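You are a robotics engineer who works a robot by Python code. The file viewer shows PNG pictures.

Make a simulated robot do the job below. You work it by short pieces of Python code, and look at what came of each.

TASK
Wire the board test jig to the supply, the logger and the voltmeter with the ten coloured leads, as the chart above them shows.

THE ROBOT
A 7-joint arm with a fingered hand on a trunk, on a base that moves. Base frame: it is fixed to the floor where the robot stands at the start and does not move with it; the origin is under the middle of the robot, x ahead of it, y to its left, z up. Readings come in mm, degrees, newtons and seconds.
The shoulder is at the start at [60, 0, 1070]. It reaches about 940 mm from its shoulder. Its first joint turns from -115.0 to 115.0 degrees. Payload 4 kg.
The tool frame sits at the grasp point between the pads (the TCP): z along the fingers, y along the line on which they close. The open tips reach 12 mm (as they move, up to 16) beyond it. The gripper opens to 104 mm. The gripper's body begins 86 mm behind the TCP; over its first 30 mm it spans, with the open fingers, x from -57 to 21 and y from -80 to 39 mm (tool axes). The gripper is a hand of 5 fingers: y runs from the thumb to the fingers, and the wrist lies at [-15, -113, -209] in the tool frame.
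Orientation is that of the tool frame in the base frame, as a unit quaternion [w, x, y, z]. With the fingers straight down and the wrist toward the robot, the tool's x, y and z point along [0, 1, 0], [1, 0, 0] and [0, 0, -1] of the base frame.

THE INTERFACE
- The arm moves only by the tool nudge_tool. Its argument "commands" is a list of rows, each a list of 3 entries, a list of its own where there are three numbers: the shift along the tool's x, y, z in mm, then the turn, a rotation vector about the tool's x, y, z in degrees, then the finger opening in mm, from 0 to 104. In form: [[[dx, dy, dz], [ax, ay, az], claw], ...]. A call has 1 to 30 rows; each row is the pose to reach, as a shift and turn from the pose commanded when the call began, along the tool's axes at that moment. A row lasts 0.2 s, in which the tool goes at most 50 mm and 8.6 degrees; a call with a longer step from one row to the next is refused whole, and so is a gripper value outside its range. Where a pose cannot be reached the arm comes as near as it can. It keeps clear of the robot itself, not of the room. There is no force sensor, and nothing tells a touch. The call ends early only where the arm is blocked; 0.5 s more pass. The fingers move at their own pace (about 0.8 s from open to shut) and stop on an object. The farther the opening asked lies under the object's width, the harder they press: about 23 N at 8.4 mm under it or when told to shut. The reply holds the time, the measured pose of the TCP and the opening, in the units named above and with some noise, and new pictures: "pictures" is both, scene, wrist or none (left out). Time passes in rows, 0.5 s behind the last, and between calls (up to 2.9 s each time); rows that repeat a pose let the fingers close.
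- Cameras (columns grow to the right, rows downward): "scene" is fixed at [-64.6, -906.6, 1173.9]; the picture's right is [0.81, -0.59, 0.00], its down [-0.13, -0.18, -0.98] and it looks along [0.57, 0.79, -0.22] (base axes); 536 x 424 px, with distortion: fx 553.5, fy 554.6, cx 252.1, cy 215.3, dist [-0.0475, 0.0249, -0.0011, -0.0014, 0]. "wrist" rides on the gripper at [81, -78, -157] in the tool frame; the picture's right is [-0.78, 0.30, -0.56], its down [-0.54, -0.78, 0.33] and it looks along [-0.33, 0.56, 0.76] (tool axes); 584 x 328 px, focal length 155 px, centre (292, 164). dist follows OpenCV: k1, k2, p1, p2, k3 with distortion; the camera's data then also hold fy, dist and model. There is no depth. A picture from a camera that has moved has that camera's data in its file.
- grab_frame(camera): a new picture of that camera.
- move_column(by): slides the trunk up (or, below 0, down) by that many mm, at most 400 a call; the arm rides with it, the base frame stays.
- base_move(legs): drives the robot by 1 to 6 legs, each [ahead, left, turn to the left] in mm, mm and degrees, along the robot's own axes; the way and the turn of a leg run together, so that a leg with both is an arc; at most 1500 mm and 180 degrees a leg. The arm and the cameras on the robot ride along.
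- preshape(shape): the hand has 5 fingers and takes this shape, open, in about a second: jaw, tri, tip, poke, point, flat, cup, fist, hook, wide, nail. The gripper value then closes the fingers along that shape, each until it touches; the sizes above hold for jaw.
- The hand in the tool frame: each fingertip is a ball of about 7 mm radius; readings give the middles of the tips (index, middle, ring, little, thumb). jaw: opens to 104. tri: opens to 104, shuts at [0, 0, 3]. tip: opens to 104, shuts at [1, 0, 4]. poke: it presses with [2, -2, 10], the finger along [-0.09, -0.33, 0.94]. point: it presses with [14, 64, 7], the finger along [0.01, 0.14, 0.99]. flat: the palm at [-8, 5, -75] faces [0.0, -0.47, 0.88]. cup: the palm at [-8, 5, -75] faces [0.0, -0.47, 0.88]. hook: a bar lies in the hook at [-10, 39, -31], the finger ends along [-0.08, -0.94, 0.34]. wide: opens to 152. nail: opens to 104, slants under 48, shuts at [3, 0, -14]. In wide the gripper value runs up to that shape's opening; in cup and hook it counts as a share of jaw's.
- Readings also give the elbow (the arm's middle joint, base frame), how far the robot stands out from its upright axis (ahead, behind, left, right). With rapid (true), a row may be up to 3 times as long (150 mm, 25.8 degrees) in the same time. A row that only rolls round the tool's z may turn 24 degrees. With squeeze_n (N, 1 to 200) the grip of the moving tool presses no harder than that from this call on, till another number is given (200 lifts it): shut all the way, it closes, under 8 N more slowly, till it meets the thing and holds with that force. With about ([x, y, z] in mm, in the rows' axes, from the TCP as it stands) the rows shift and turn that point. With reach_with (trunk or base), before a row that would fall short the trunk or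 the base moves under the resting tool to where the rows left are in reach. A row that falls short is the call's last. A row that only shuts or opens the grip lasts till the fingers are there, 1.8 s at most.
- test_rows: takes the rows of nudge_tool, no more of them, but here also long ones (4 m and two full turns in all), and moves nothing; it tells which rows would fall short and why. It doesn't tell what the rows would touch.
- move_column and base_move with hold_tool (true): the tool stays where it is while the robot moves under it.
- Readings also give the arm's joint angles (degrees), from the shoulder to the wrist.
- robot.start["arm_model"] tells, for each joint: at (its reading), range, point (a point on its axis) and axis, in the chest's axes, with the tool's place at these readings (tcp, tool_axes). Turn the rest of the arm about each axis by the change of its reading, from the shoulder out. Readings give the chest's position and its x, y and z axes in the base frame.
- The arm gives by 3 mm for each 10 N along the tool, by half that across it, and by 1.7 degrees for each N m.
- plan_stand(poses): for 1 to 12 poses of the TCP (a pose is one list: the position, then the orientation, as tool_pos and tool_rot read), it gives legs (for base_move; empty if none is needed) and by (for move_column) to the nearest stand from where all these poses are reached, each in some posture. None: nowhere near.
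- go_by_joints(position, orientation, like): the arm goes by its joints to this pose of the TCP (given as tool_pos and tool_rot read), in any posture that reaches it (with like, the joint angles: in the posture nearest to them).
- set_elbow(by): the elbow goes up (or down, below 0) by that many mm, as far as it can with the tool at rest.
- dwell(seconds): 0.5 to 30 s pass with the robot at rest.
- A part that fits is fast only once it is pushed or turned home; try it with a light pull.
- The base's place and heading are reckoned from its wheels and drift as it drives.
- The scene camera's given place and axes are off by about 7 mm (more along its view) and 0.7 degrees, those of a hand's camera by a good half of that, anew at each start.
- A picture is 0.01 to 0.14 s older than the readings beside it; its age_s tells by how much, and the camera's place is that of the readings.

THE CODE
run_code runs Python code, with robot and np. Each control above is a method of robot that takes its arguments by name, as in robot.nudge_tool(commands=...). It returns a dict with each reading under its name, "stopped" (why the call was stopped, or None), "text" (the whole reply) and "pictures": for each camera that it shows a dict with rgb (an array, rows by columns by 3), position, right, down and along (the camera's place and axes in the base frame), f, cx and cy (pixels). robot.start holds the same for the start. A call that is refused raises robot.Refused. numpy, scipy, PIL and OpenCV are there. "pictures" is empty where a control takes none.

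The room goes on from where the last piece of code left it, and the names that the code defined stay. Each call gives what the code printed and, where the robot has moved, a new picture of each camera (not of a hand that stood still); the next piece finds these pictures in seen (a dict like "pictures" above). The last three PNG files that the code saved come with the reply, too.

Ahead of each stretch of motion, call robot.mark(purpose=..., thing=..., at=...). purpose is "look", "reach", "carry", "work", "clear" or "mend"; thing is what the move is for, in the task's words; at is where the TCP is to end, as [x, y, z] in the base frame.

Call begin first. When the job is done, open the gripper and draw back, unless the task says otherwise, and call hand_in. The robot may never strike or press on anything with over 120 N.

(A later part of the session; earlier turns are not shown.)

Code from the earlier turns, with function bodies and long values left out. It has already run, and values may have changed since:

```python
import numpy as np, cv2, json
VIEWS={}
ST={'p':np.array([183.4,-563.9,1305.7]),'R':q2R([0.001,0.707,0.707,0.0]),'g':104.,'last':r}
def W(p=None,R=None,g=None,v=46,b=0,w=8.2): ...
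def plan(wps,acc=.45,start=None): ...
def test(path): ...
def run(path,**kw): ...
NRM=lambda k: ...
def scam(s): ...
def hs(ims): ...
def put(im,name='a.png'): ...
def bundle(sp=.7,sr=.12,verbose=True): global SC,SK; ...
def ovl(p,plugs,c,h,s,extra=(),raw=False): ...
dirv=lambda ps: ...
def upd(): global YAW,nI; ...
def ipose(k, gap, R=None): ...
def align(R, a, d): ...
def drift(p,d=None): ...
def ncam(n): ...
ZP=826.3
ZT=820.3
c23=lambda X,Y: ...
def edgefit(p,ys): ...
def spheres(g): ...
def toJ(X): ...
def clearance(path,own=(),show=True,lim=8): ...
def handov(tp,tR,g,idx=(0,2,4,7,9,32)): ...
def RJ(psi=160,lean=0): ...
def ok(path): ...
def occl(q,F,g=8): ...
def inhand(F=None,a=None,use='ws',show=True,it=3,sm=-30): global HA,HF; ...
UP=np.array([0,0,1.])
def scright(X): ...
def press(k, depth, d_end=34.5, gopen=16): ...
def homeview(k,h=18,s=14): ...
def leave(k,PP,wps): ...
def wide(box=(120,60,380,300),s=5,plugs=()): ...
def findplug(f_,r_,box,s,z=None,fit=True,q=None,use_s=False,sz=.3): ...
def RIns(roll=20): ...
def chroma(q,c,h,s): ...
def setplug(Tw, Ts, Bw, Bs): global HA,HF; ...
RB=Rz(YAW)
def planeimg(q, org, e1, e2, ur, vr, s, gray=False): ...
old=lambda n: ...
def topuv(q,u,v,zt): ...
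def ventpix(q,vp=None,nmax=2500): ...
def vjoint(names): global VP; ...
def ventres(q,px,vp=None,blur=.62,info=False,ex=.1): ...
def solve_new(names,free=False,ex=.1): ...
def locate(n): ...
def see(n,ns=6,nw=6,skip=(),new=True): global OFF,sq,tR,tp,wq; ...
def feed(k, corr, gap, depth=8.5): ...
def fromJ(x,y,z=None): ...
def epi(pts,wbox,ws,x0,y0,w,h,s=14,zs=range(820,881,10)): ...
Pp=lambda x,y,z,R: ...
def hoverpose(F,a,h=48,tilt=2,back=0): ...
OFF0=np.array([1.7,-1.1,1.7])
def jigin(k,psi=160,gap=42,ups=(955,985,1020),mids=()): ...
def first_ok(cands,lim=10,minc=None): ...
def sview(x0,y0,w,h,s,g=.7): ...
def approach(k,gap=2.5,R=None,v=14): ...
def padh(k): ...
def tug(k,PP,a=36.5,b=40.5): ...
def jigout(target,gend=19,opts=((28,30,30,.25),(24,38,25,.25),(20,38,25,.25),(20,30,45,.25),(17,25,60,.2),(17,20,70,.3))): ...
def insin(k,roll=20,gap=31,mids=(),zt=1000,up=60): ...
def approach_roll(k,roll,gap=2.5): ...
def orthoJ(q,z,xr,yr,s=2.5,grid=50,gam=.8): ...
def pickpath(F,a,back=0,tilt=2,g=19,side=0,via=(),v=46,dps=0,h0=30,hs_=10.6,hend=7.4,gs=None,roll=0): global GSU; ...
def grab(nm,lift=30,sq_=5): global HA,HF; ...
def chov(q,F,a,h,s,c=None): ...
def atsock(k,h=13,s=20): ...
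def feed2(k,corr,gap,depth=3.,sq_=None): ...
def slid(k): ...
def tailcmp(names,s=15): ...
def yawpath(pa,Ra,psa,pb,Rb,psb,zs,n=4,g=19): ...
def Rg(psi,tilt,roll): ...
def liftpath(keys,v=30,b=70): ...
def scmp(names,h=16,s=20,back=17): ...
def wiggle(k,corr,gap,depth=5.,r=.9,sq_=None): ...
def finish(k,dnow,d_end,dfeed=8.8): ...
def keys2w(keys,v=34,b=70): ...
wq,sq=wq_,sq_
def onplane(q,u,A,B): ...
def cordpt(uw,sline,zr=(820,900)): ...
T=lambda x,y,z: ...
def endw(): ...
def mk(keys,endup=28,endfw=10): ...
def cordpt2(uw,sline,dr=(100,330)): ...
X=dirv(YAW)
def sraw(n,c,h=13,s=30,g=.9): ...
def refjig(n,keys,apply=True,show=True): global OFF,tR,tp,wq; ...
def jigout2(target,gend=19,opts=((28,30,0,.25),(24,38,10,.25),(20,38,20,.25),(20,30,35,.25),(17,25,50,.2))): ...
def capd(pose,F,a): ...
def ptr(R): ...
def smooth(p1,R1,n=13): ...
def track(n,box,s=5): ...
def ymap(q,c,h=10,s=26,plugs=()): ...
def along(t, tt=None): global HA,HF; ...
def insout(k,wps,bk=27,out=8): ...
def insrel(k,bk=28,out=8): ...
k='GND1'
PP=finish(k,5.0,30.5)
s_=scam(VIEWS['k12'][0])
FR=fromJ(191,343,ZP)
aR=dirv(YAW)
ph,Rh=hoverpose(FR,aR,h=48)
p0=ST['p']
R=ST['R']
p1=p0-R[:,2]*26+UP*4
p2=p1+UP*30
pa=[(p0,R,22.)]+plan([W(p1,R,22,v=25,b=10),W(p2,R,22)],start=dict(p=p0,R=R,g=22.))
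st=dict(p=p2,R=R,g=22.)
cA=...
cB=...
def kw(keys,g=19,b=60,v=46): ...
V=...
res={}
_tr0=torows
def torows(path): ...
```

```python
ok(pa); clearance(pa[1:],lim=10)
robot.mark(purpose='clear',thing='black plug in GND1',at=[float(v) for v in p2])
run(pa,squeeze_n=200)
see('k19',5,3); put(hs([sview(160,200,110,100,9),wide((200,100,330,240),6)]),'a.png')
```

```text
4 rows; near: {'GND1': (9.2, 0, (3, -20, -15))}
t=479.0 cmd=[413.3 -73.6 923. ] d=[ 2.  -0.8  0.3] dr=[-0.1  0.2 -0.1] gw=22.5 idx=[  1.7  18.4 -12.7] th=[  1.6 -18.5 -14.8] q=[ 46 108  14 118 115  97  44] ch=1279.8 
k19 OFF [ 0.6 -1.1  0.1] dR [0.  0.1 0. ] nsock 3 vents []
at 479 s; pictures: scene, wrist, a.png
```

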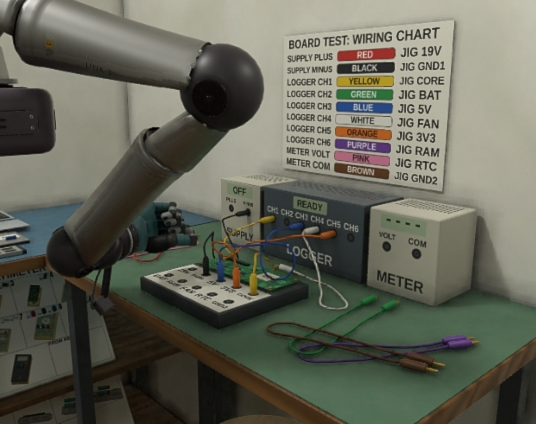

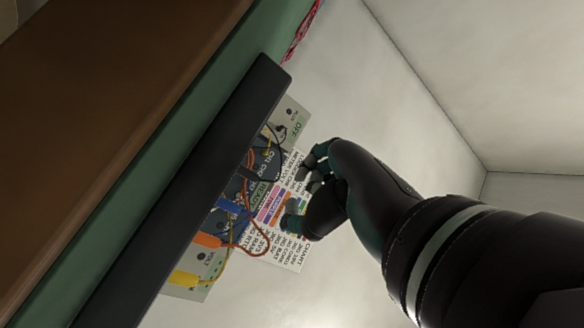

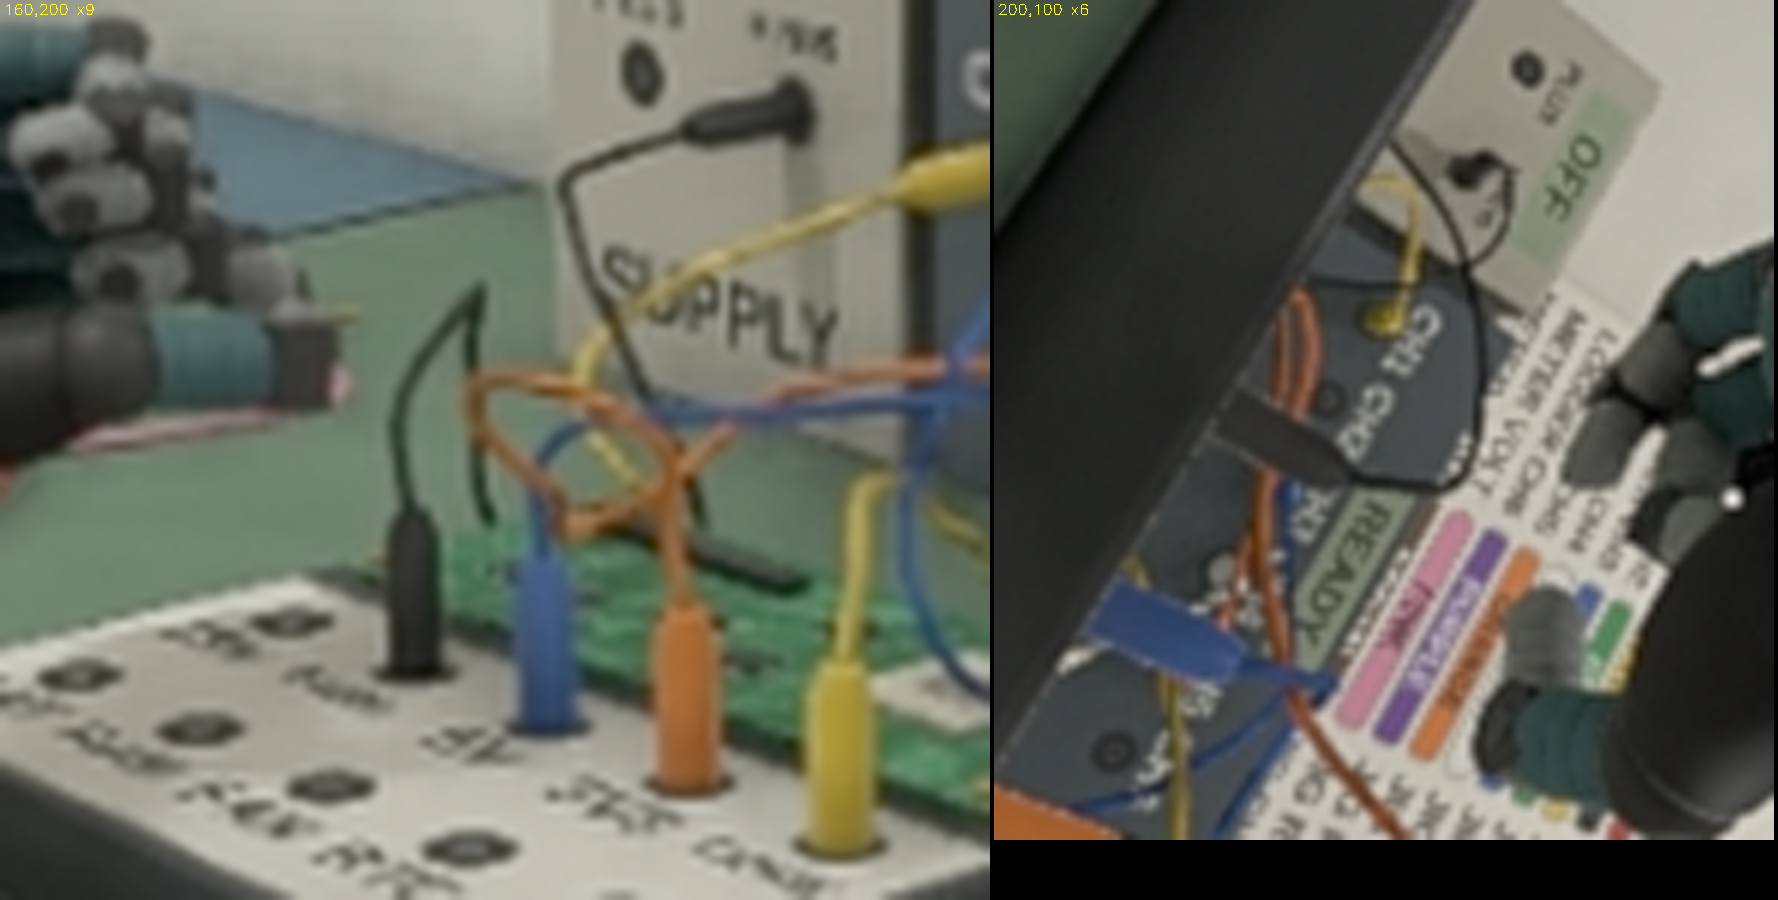

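```python
path=plan([W(Pp(0,110,995,Rg(-188,-50,0)),Rg(-188,-50,0),19,b=60,w=8.5),W(Pp(60,220,1000,Rg(-130,-10,0)),Rg(-130,-10,0),19,b=70,w=8.5),W(Pp(120,310,960,Rg(-50,0,0)),Rg(-50,0,0),19,b=60,w=8.5),W(ph,Rh,19,w=8.5)],acc=.7); print(len(path)); ok(path)
robot.mark(purpose='reach',thing='red lead plug',at=[float(v) for v in ph-UP*40])
run(path)
see('r0',6,8); put(wide((150,40,450,328),4),'a.png'); put(orthoJ(wq,ZT+3,(-20,240),(220,460),s=3.5),'b.png')
```

```text
30
t=485.7 cmd=[560.5 237.2 851.6] d=[ 1.4 -0.5  0.6] dr=[-0.   0.5  0. ] gw=19.8 idx=[  3.2  16.8 -13.6] th=[  1.6 -18.  -14.8] q=[-34  98  44  28 105 -91 -34] ch=1277.1 
r0 OFF [0.1 0.6 1.3] dR [-0.   0.4  0. ] nsock 3 vents [(0, 165, -96, 3.1)]
at 486 s; pictures: scene, wrist, a.png, b.png
```

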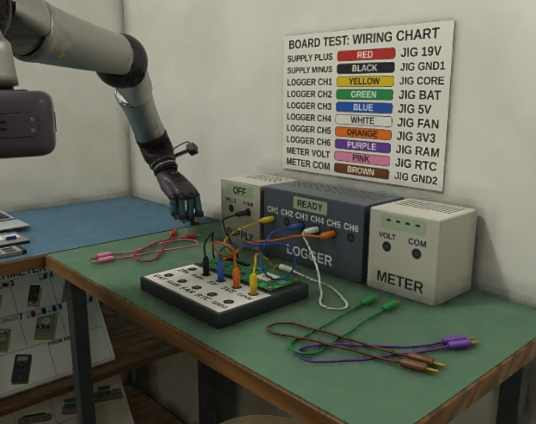

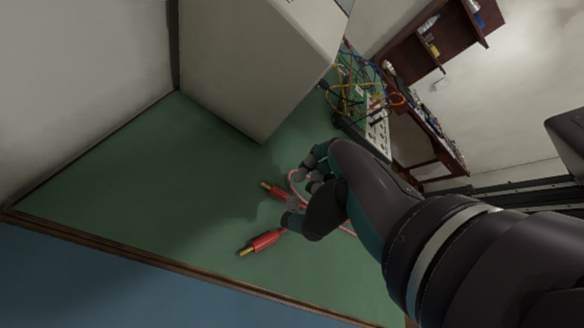

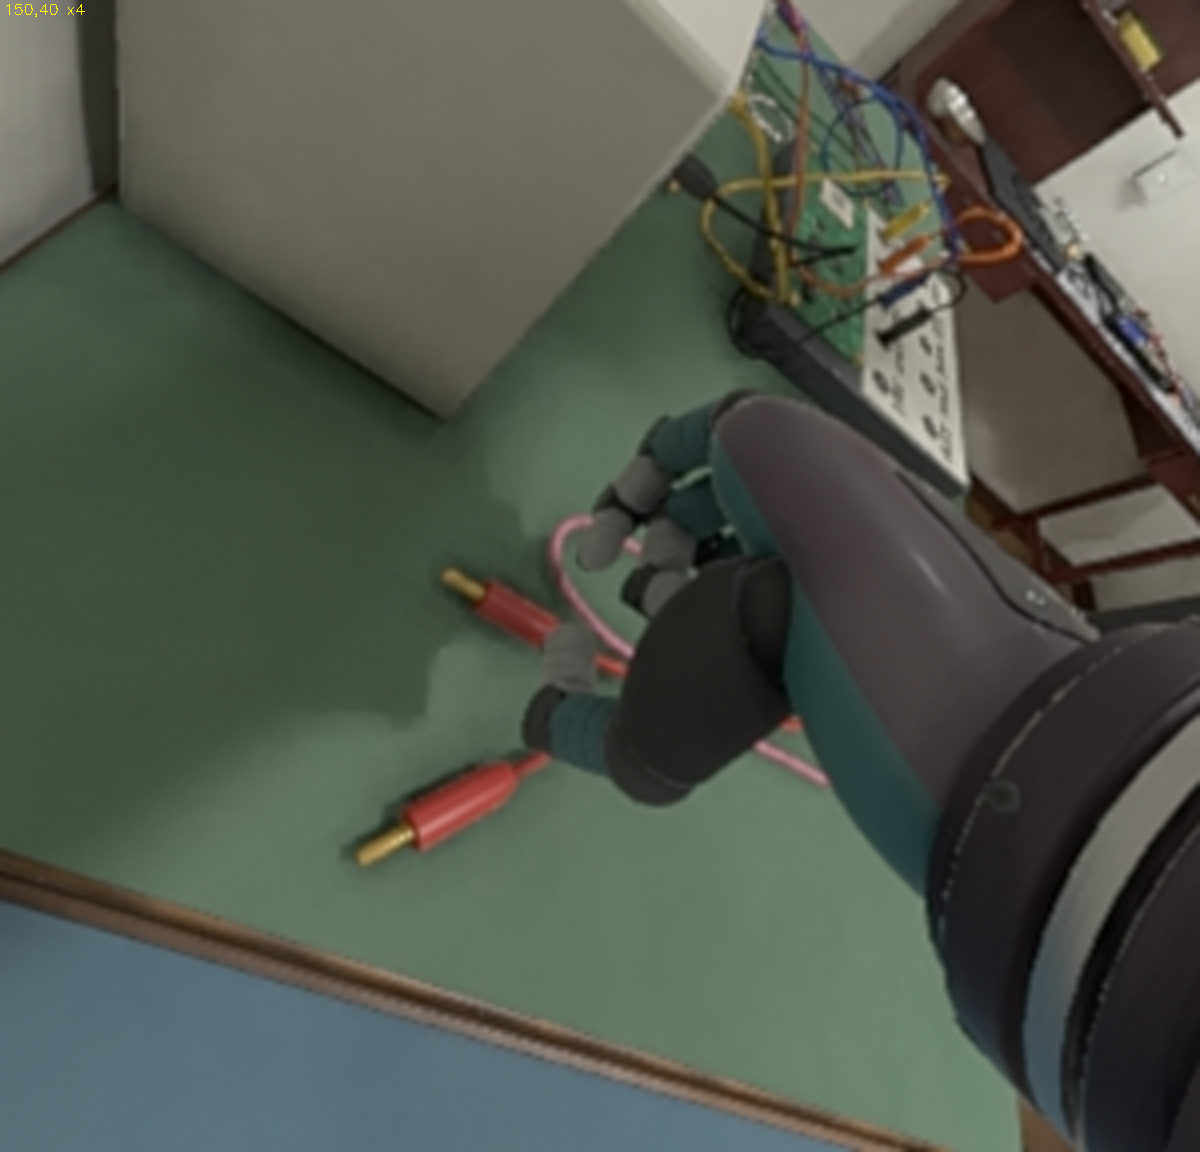

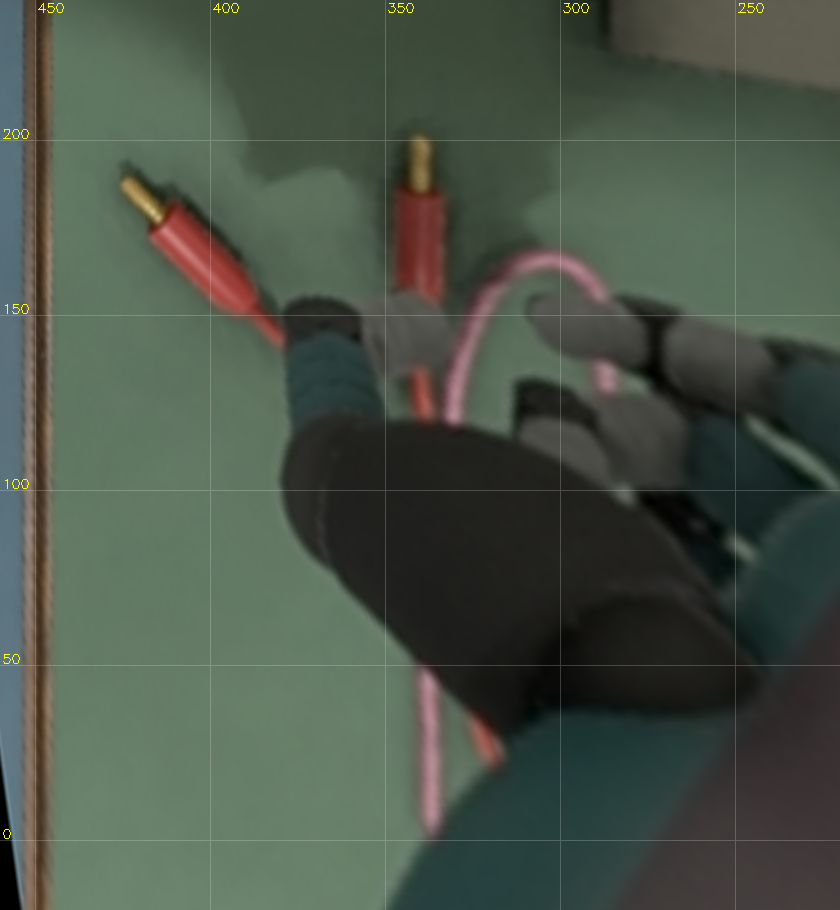

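```python
F,a=findplug((483,595),(575,645),(150,40),4); print(toJ(F))
put(hs([ovl(wq,[(F,a)],F-10*a,26,12),ovl(sq,[(F,a)],F-10*a,20,15)]),'a.png')
pth=pickpath(F,a,g=19,gs=20,roll=-1,hend=7.4,dps=9); ok(pth); clearance(pth,lim=15)
tail=plan(liftpath([((140,335,930),(10,15,0)),((60,290,1060),(5,35,0)),((-20,230,1220),(0,45,0)),((-50,200,1290),(-5,45,0))]),start=dict(p=pth[-1][0]+UP*30,R=pth[-1][1],g=0.))
print(test([pth[-1]]+tail)[:200])
```

```text
F [579.57 236.77 826.34] hd 5.4 az -0.003 [6.1]
[186.59 341.29 -19.71]
6 rows; near: {'bench': (-3.5, 5, (1, -35, -13))}
every row is in reach
fingertips at the last pose, as now bent (base frame): [[360.0, 53.0, 1290.0], [331.0, 77.0, 1305.0], [314.0, 82.0, 1299.0], [302.0, 84.0, 1296.0], [362.0, 88.0, 1290.0]]
at 486 s; pictures: scene, wrist, a.png
```

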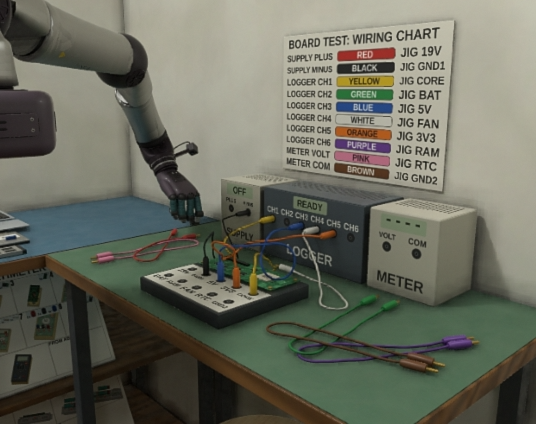

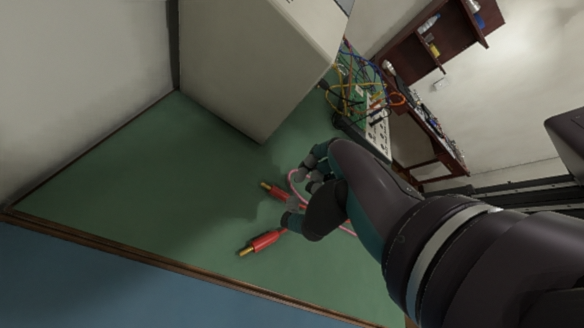

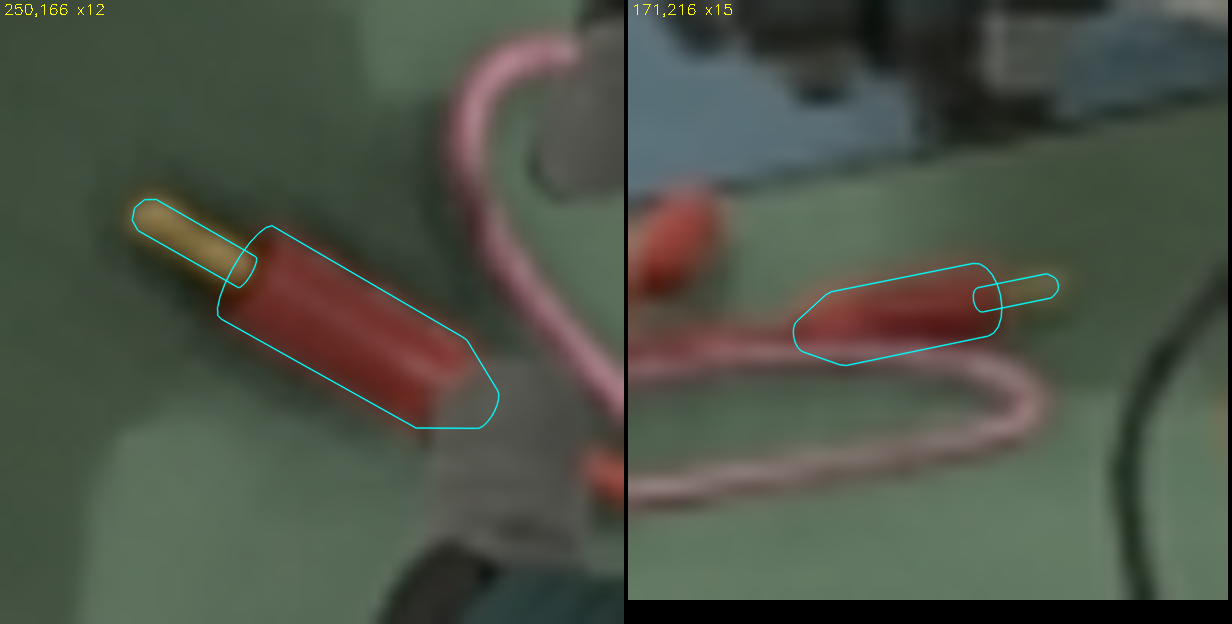

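```python
robot.mark(purpose='reach',thing='red lead plug',at=[float(v) for v in pth[-1][0]])
run(pth)
robot.mark(purpose='carry',thing='red lead plug to supply PLUS',at=[float(v) for v in ST['p']+UP*30])
grab('r1'); o=inhand(); put(wide((150,40,450,328),3),'b.png')
```

```text
t=487.3 cmd=[557.7 233.3 811.3] d=[ 2.2 -1.3  1.9] dr=[-0.2  0.5 -0.4] gw=19.9 idx=[  3.2  16.8 -13.6] th=[  2.2 -16.8 -15. ] q=[-32 100  42  32 102 -84 -37] ch=1277.2 
t=488.3 cmd=[557.7 233.3 811.3] d=[ 2.5 -1.3  1.5] dr=[-0.1  0.5 -0.5] gw=11.0 idx=[  3.2  11.5 -14.3] th=[  1.8 -12.7 -14.8] q=[-33 100  42  32 102 -84 -37] ch=1277.1 
t=490.4 cmd=[557.7 233.3 841.3] d=[ 1.2 -0.1  0.2] dr=[-0.2  0.5 -0.4] gw=7.7 idx=[  4.3   9.7 -13.9] th=[  1.8 -12.7 -14.8] q=[-30  96  43  38 102 -85 -35] ch=1277.1 
r1 OFF [ 0.1 -0.1  0.9] dR [-0.2  0.5 -0.3] nsock 4 vents []
HF [ 22.88  -0.72 -13.27] HA [1.   0.01 0.01] tip [ 37.88  -0.65 -13.16] sd [0.41 0.73 1.22 0.52 0.79] [7.7, 5.3]
at 490 s; pictures: scene, wrist, a.png, b.png
```

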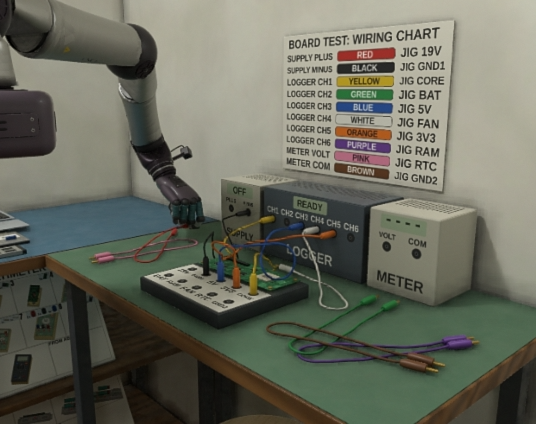

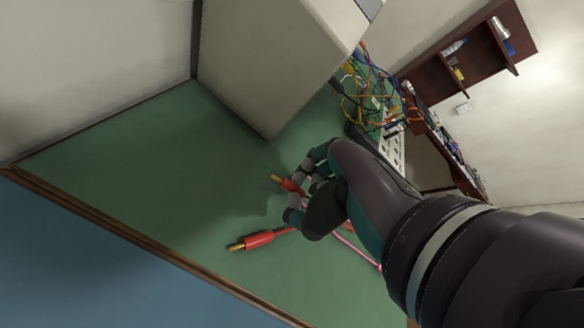

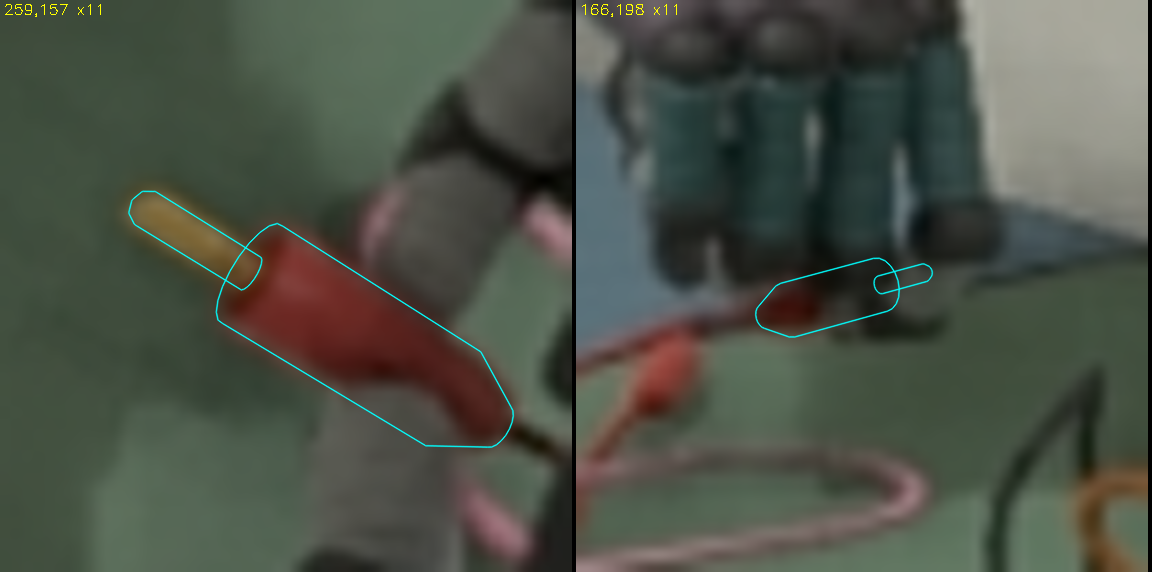

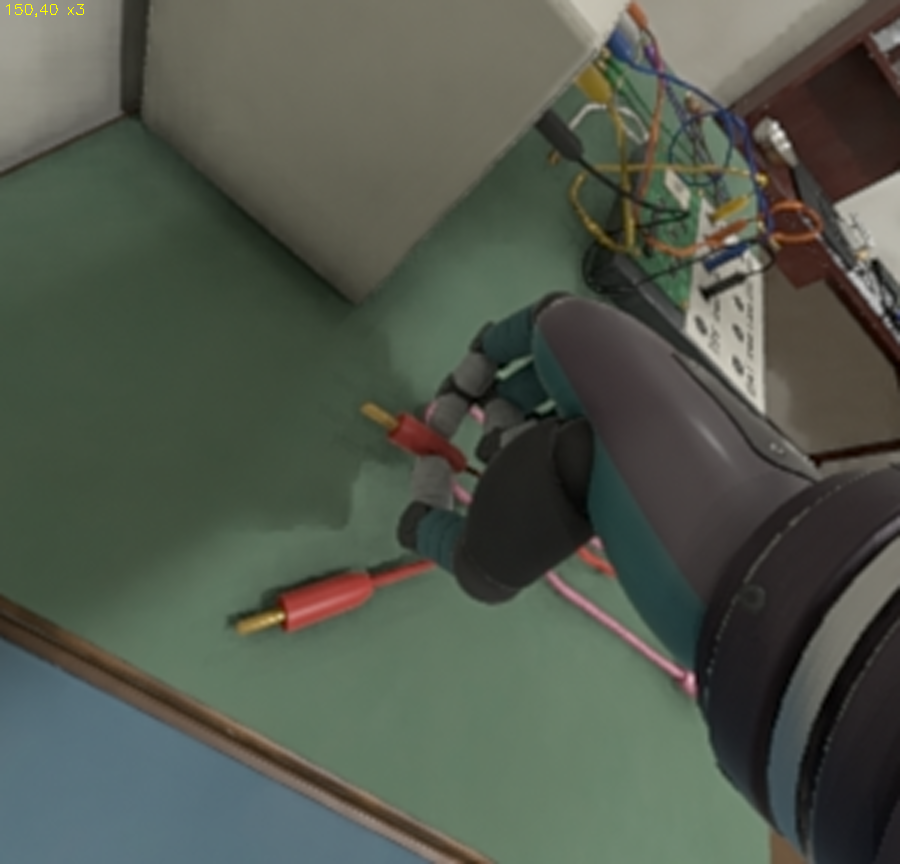

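```python
pth=plan(liftpath([((140,335,930),(10,15,0)),((60,290,1060),(5,35,0)),((-20,230,1215),(0,45,0)),((-50,200,1280),(-5,45,0))],v=28)); ok(pth)
robot.mark(purpose='carry',thing='red lead, drawn out from under the pink one',at=[float(v) for v in pth[-1][0]])
run(pth,squeeze_n=9)
see('r2',3,3); put(hs([sview(70,170,150,130,6),wide((230,150,410,328),5)]),'a.png')
```

```text
t=495.5 cmd=[ 366.8   71.  1266.4] d=[ 2.6 -0.6  1.6] dr=[ 0.   0.5 -0.1] gw=7.1 idx=[  3.1  10.1 -14.2] th=[  3.  -11.5 -15.5] q=[-12  17  57 118 123 -95  20] ch=1279.6 
r2 OFF [ 2.  -1.   2.5] dR [ 0.1  0.4 -0.2] nsock 4 vents [(0, 315, -97, 9.6)]
at 496 s; pictures: scene, wrist, a.png
```

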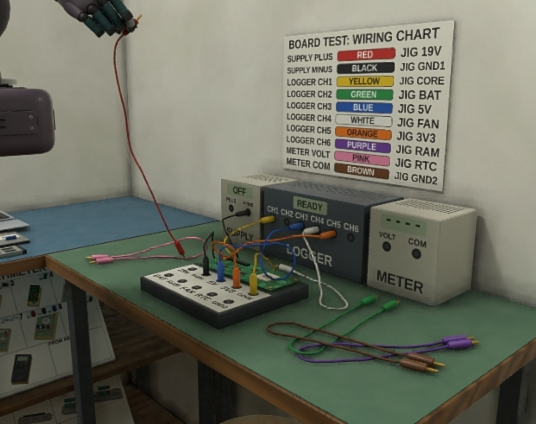

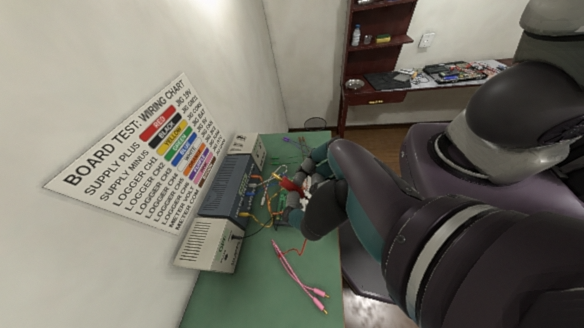

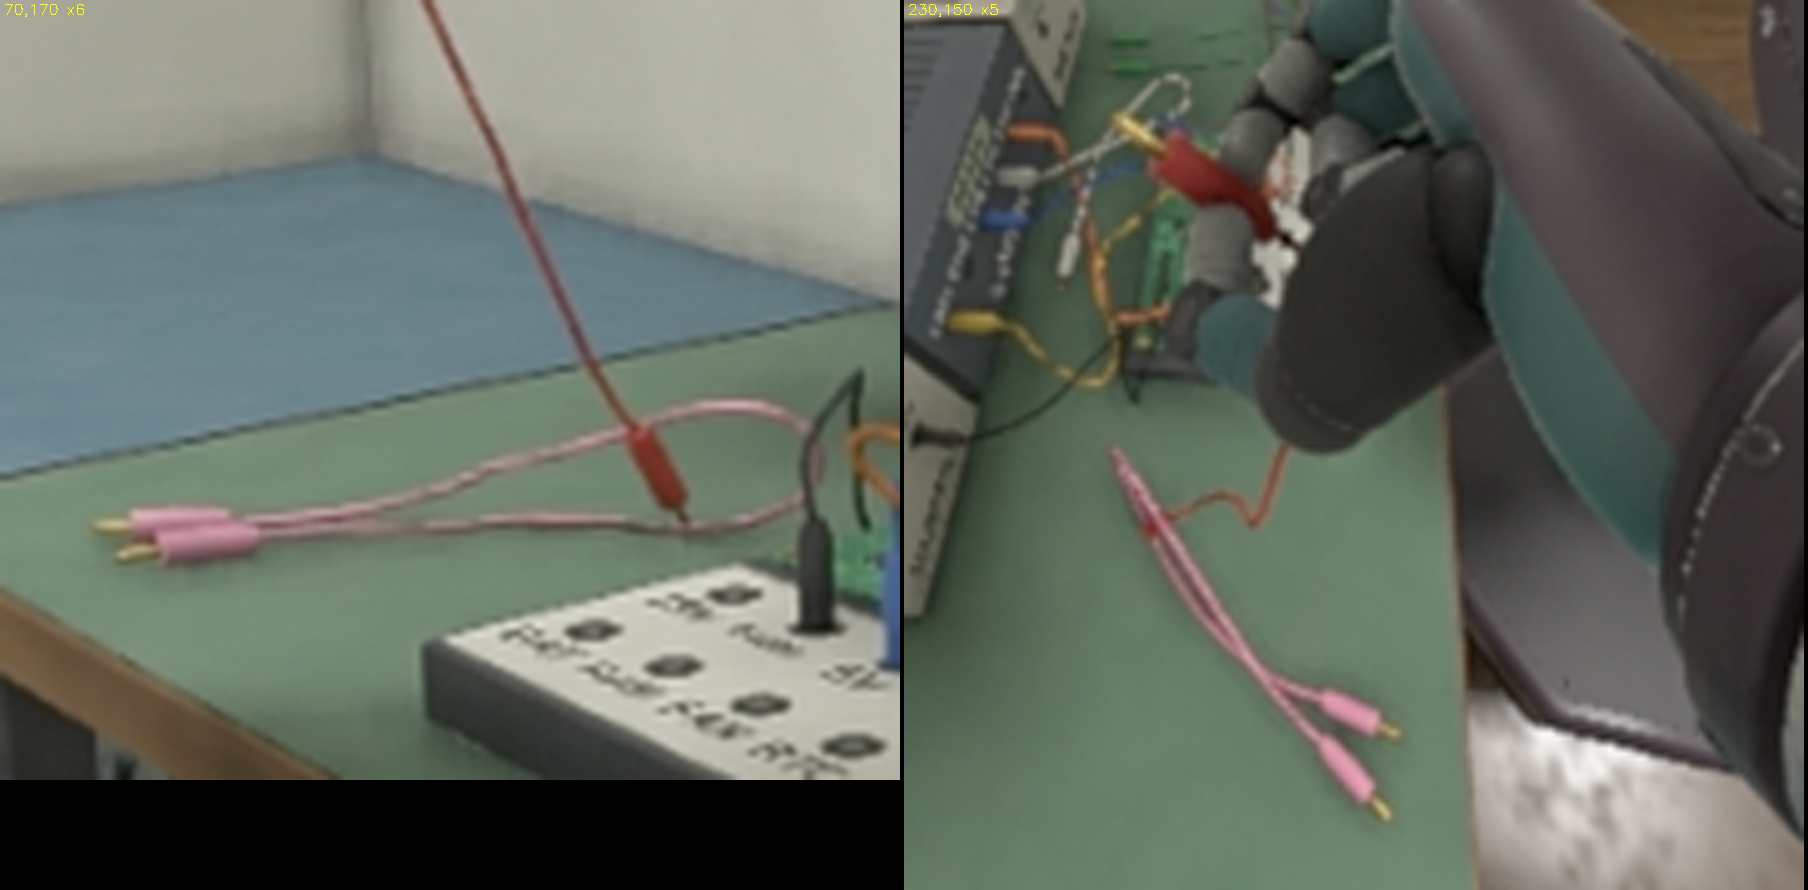

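```python
pth=plan(liftpath([((-50,190,1348),(-5,45,0))],v=9)); ok(pth)
robot.mark(purpose='carry',thing='red lead, drawn out from under the pink one',at=[float(v) for v in pth[-1][0]])
run(pth)
put(track(4,(70,190,150,110),3),'b.png')
see('r3',2,2); put(hs([sview(70,170,150,130,6),wide((230,150,410,328),5)]),'a.png')
```

```text
t=497.7 cmd=[ 365.8   61.9 1332.8] d=[ 2.6 -0.8  3.2] dr=[ 0.   0.5 -0.1] gw=7.1 idx=[  3.1  10.1 -14.2] th=[  3.  -11.5 -15.5] q=[ -6   4  58 114 129 -95   6] ch=1279.6 
r3 OFF [ 1.6 -0.8  3. ] dR [0.1 0.5 0.1] nsock 0 vents []
at 501 s; pictures: scene, wrist, b.png, a.png
```

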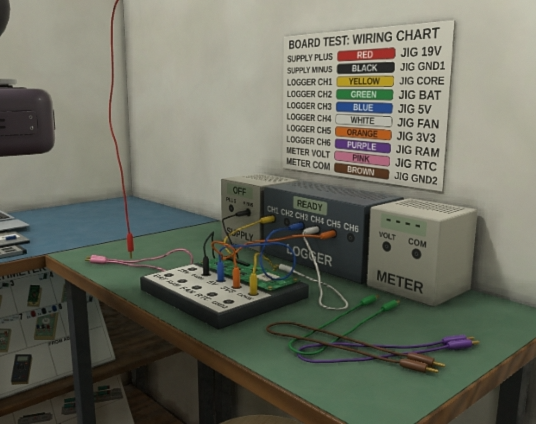

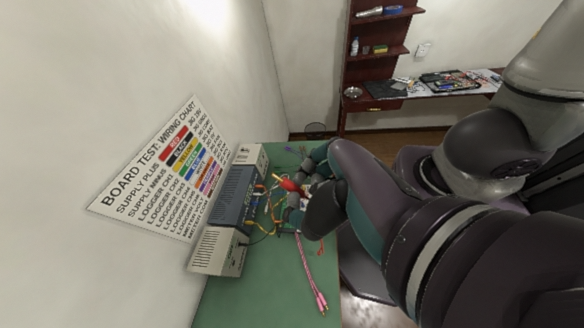

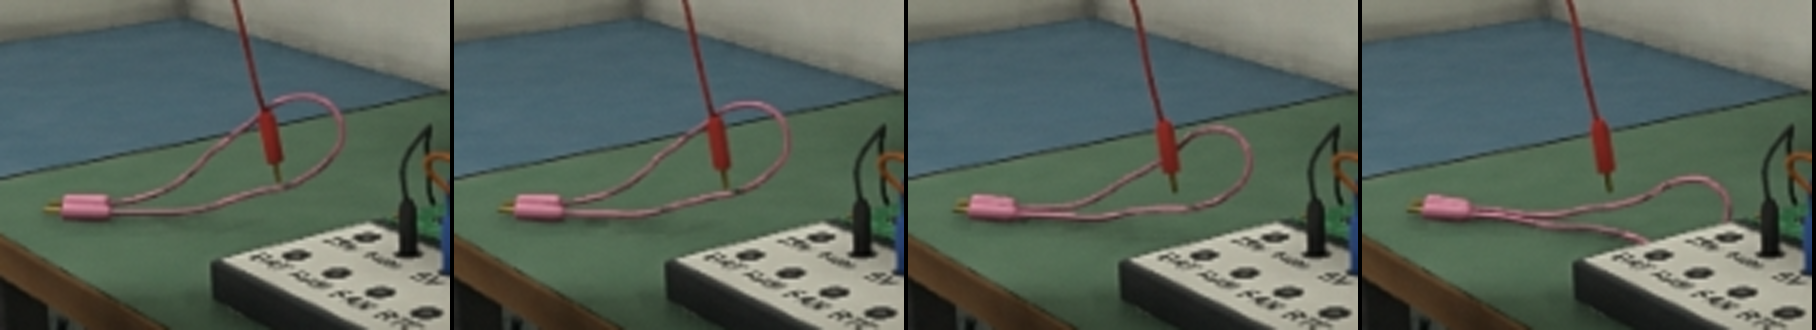

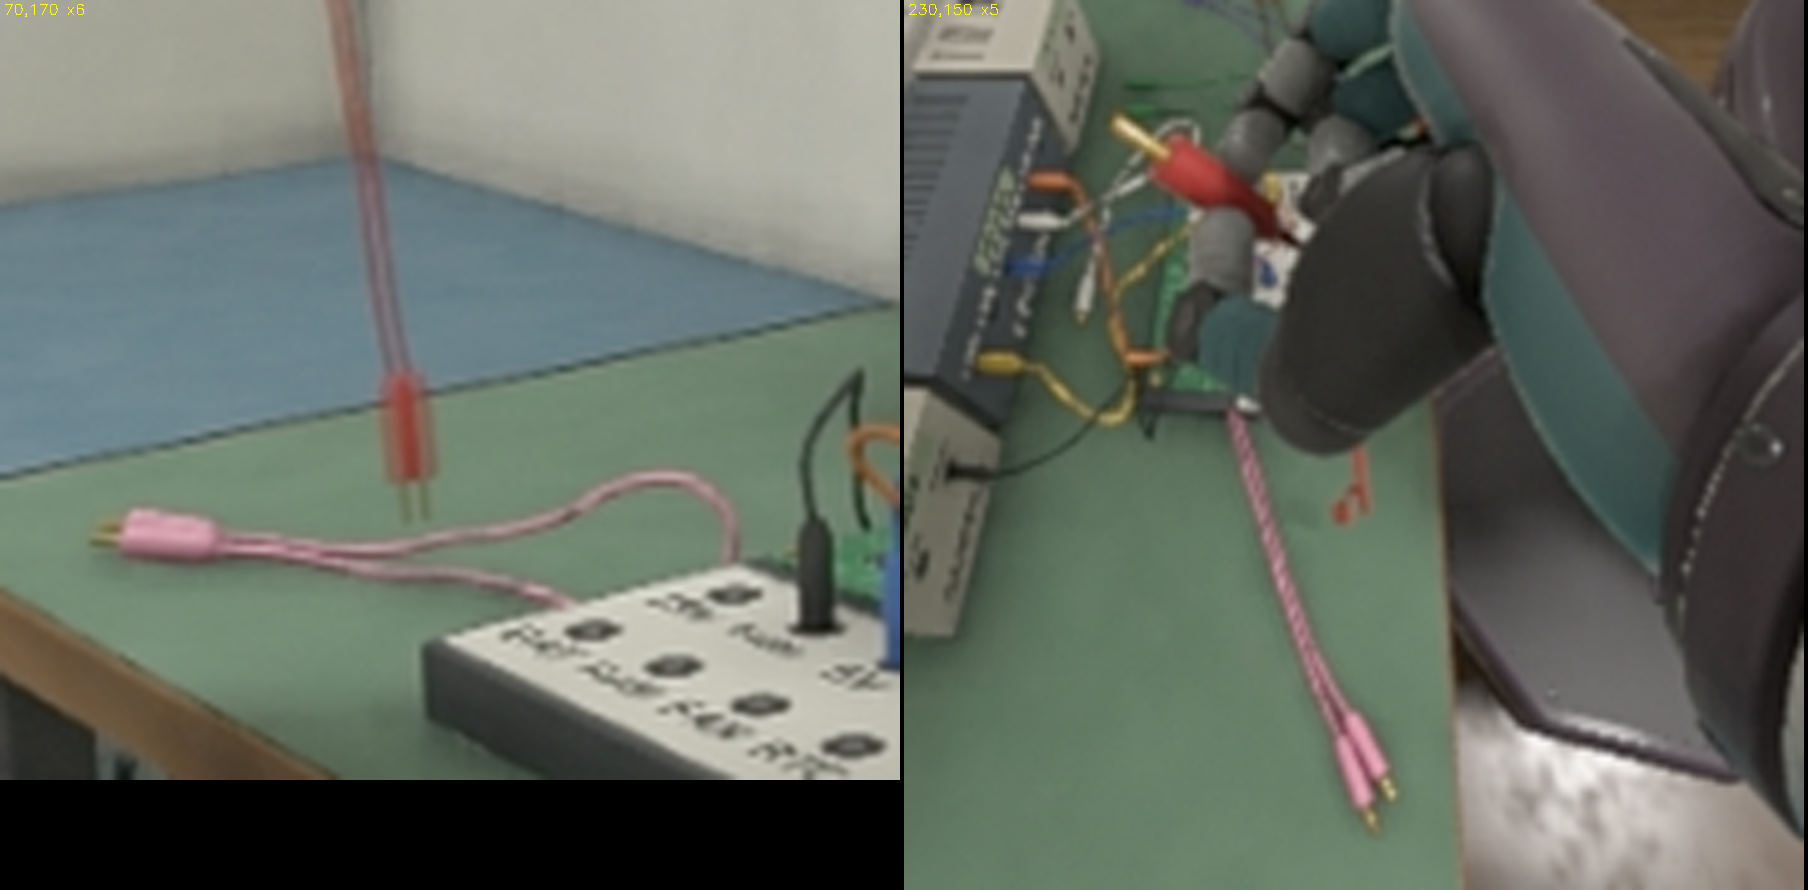

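```python
see('r4',3,3); put(hs([sview(70,170,150,130,6),wide((230,150,410,328),5)]),'a.png'); put(orthoJ(wq,ZT+3,(-150,240),(90,450),s=2.4),'c.png')
```

```text
r4 OFF [ 1.6 -0.8  3. ] dR [0.1 0.5 0.1] nsock 0 vents []
at 504 s; pictures: a.png, c.png
```

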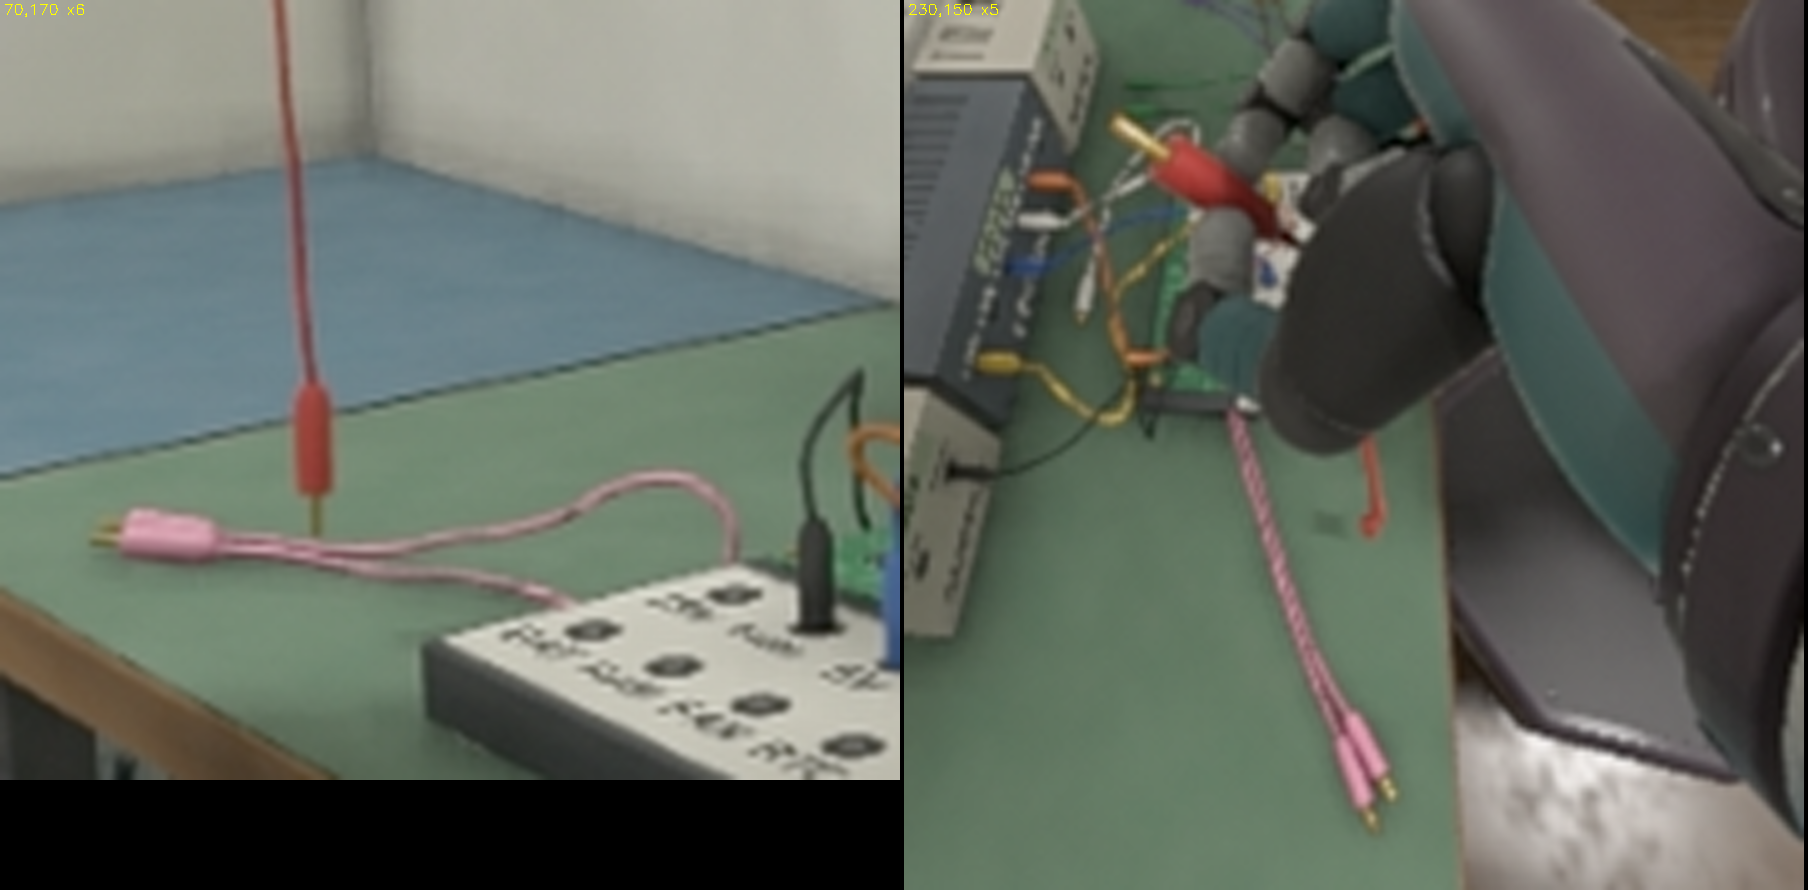

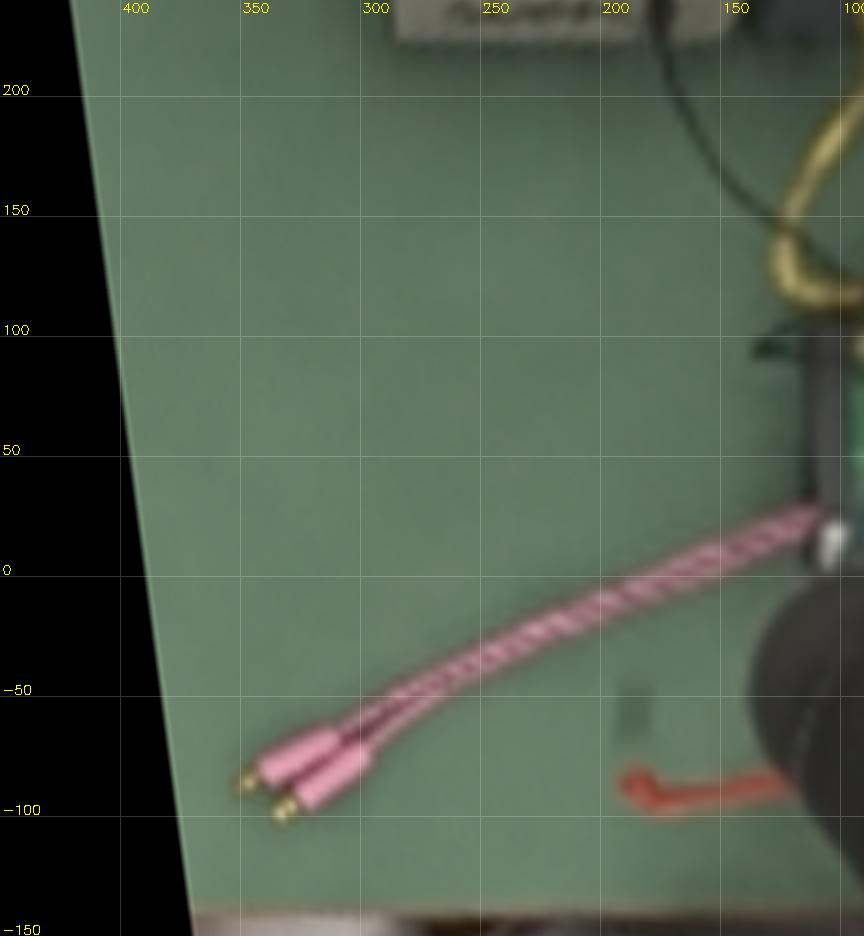

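```python
k='PLUS'; HF=np.array([22.8,-.3,-12.3]); HA=np.array([1,0,.02]); Ri=align(RIns(24),HA,-NRM(k)); pi=ipose(k,31,Ri)-OFF0
R1=Rg(0,40,0); p1=Pp(25,385,1340,R1); a_=smooth(p1,R1,14)
def layred(p1,R1,st=None):
    return plan([W(p1-UP*38+RB@[10,-4,0],R1,0,v=12,b=12),W(Pp(80,360,1255,Rg(0,33,5)),Rg(0,33,5),0,v=22,b=40),W(Pp(145,325,1150,Rg(3,20,14)),Rg(3,20,14),0,v=30,b=60),W(Pp(150,275,1010,Ri),Ri,0,v=30,b=50),W(pi,Ri,0,v=20)],start=st)
b_=layred(p1,R1,dict(p=p1,R=R1,g=0.)); t=test(a_+b_+[(pi+X*38,Ri,0.)]); print(t[:250]); clearance(b_,lim=15)
if t.startswith('every'):
    robot.mark(purpose='carry',thing='red lead, free plug to the bench',at=[float(v) for v in p1])
    run(a_)
    put(track(4,(70,170,150,110),3),'b.png')
    see('r5',2,2); put(hs([sview(70,170,150,130,6),wide((230,150,410,328),5)]),'a.png')
```

```text
every row is in reach
fingertips at the last pose, as now bent (base frame): [[600.0, 133.0, 910.0], [583.0, 160.0, 945.0], [567.0, 163.0, 951.0], [554.0, 166.0, 955.0], [597.0, 153.0, 902.0]]
22 rows; near: {}
t=507.8 cmd=[ 420.2  264.  1323.6] d=[ 3.6 -1.8  3.1] dr=[ 0.1  0.2 -0.2] gw=7.1 idx=[  4.4   9.7 -14.2] th=[  3.  -11.5 -15.5] q=[ -46   35   31   74  121 -108    0] ch=1280.3 
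r5 OFF [ 2.6 -0.7  3.5] dR [-0.1  0.1 -0. ] nsock 2 vents []
at 511 s; pictures: scene, wrist, b.png, a.png
```

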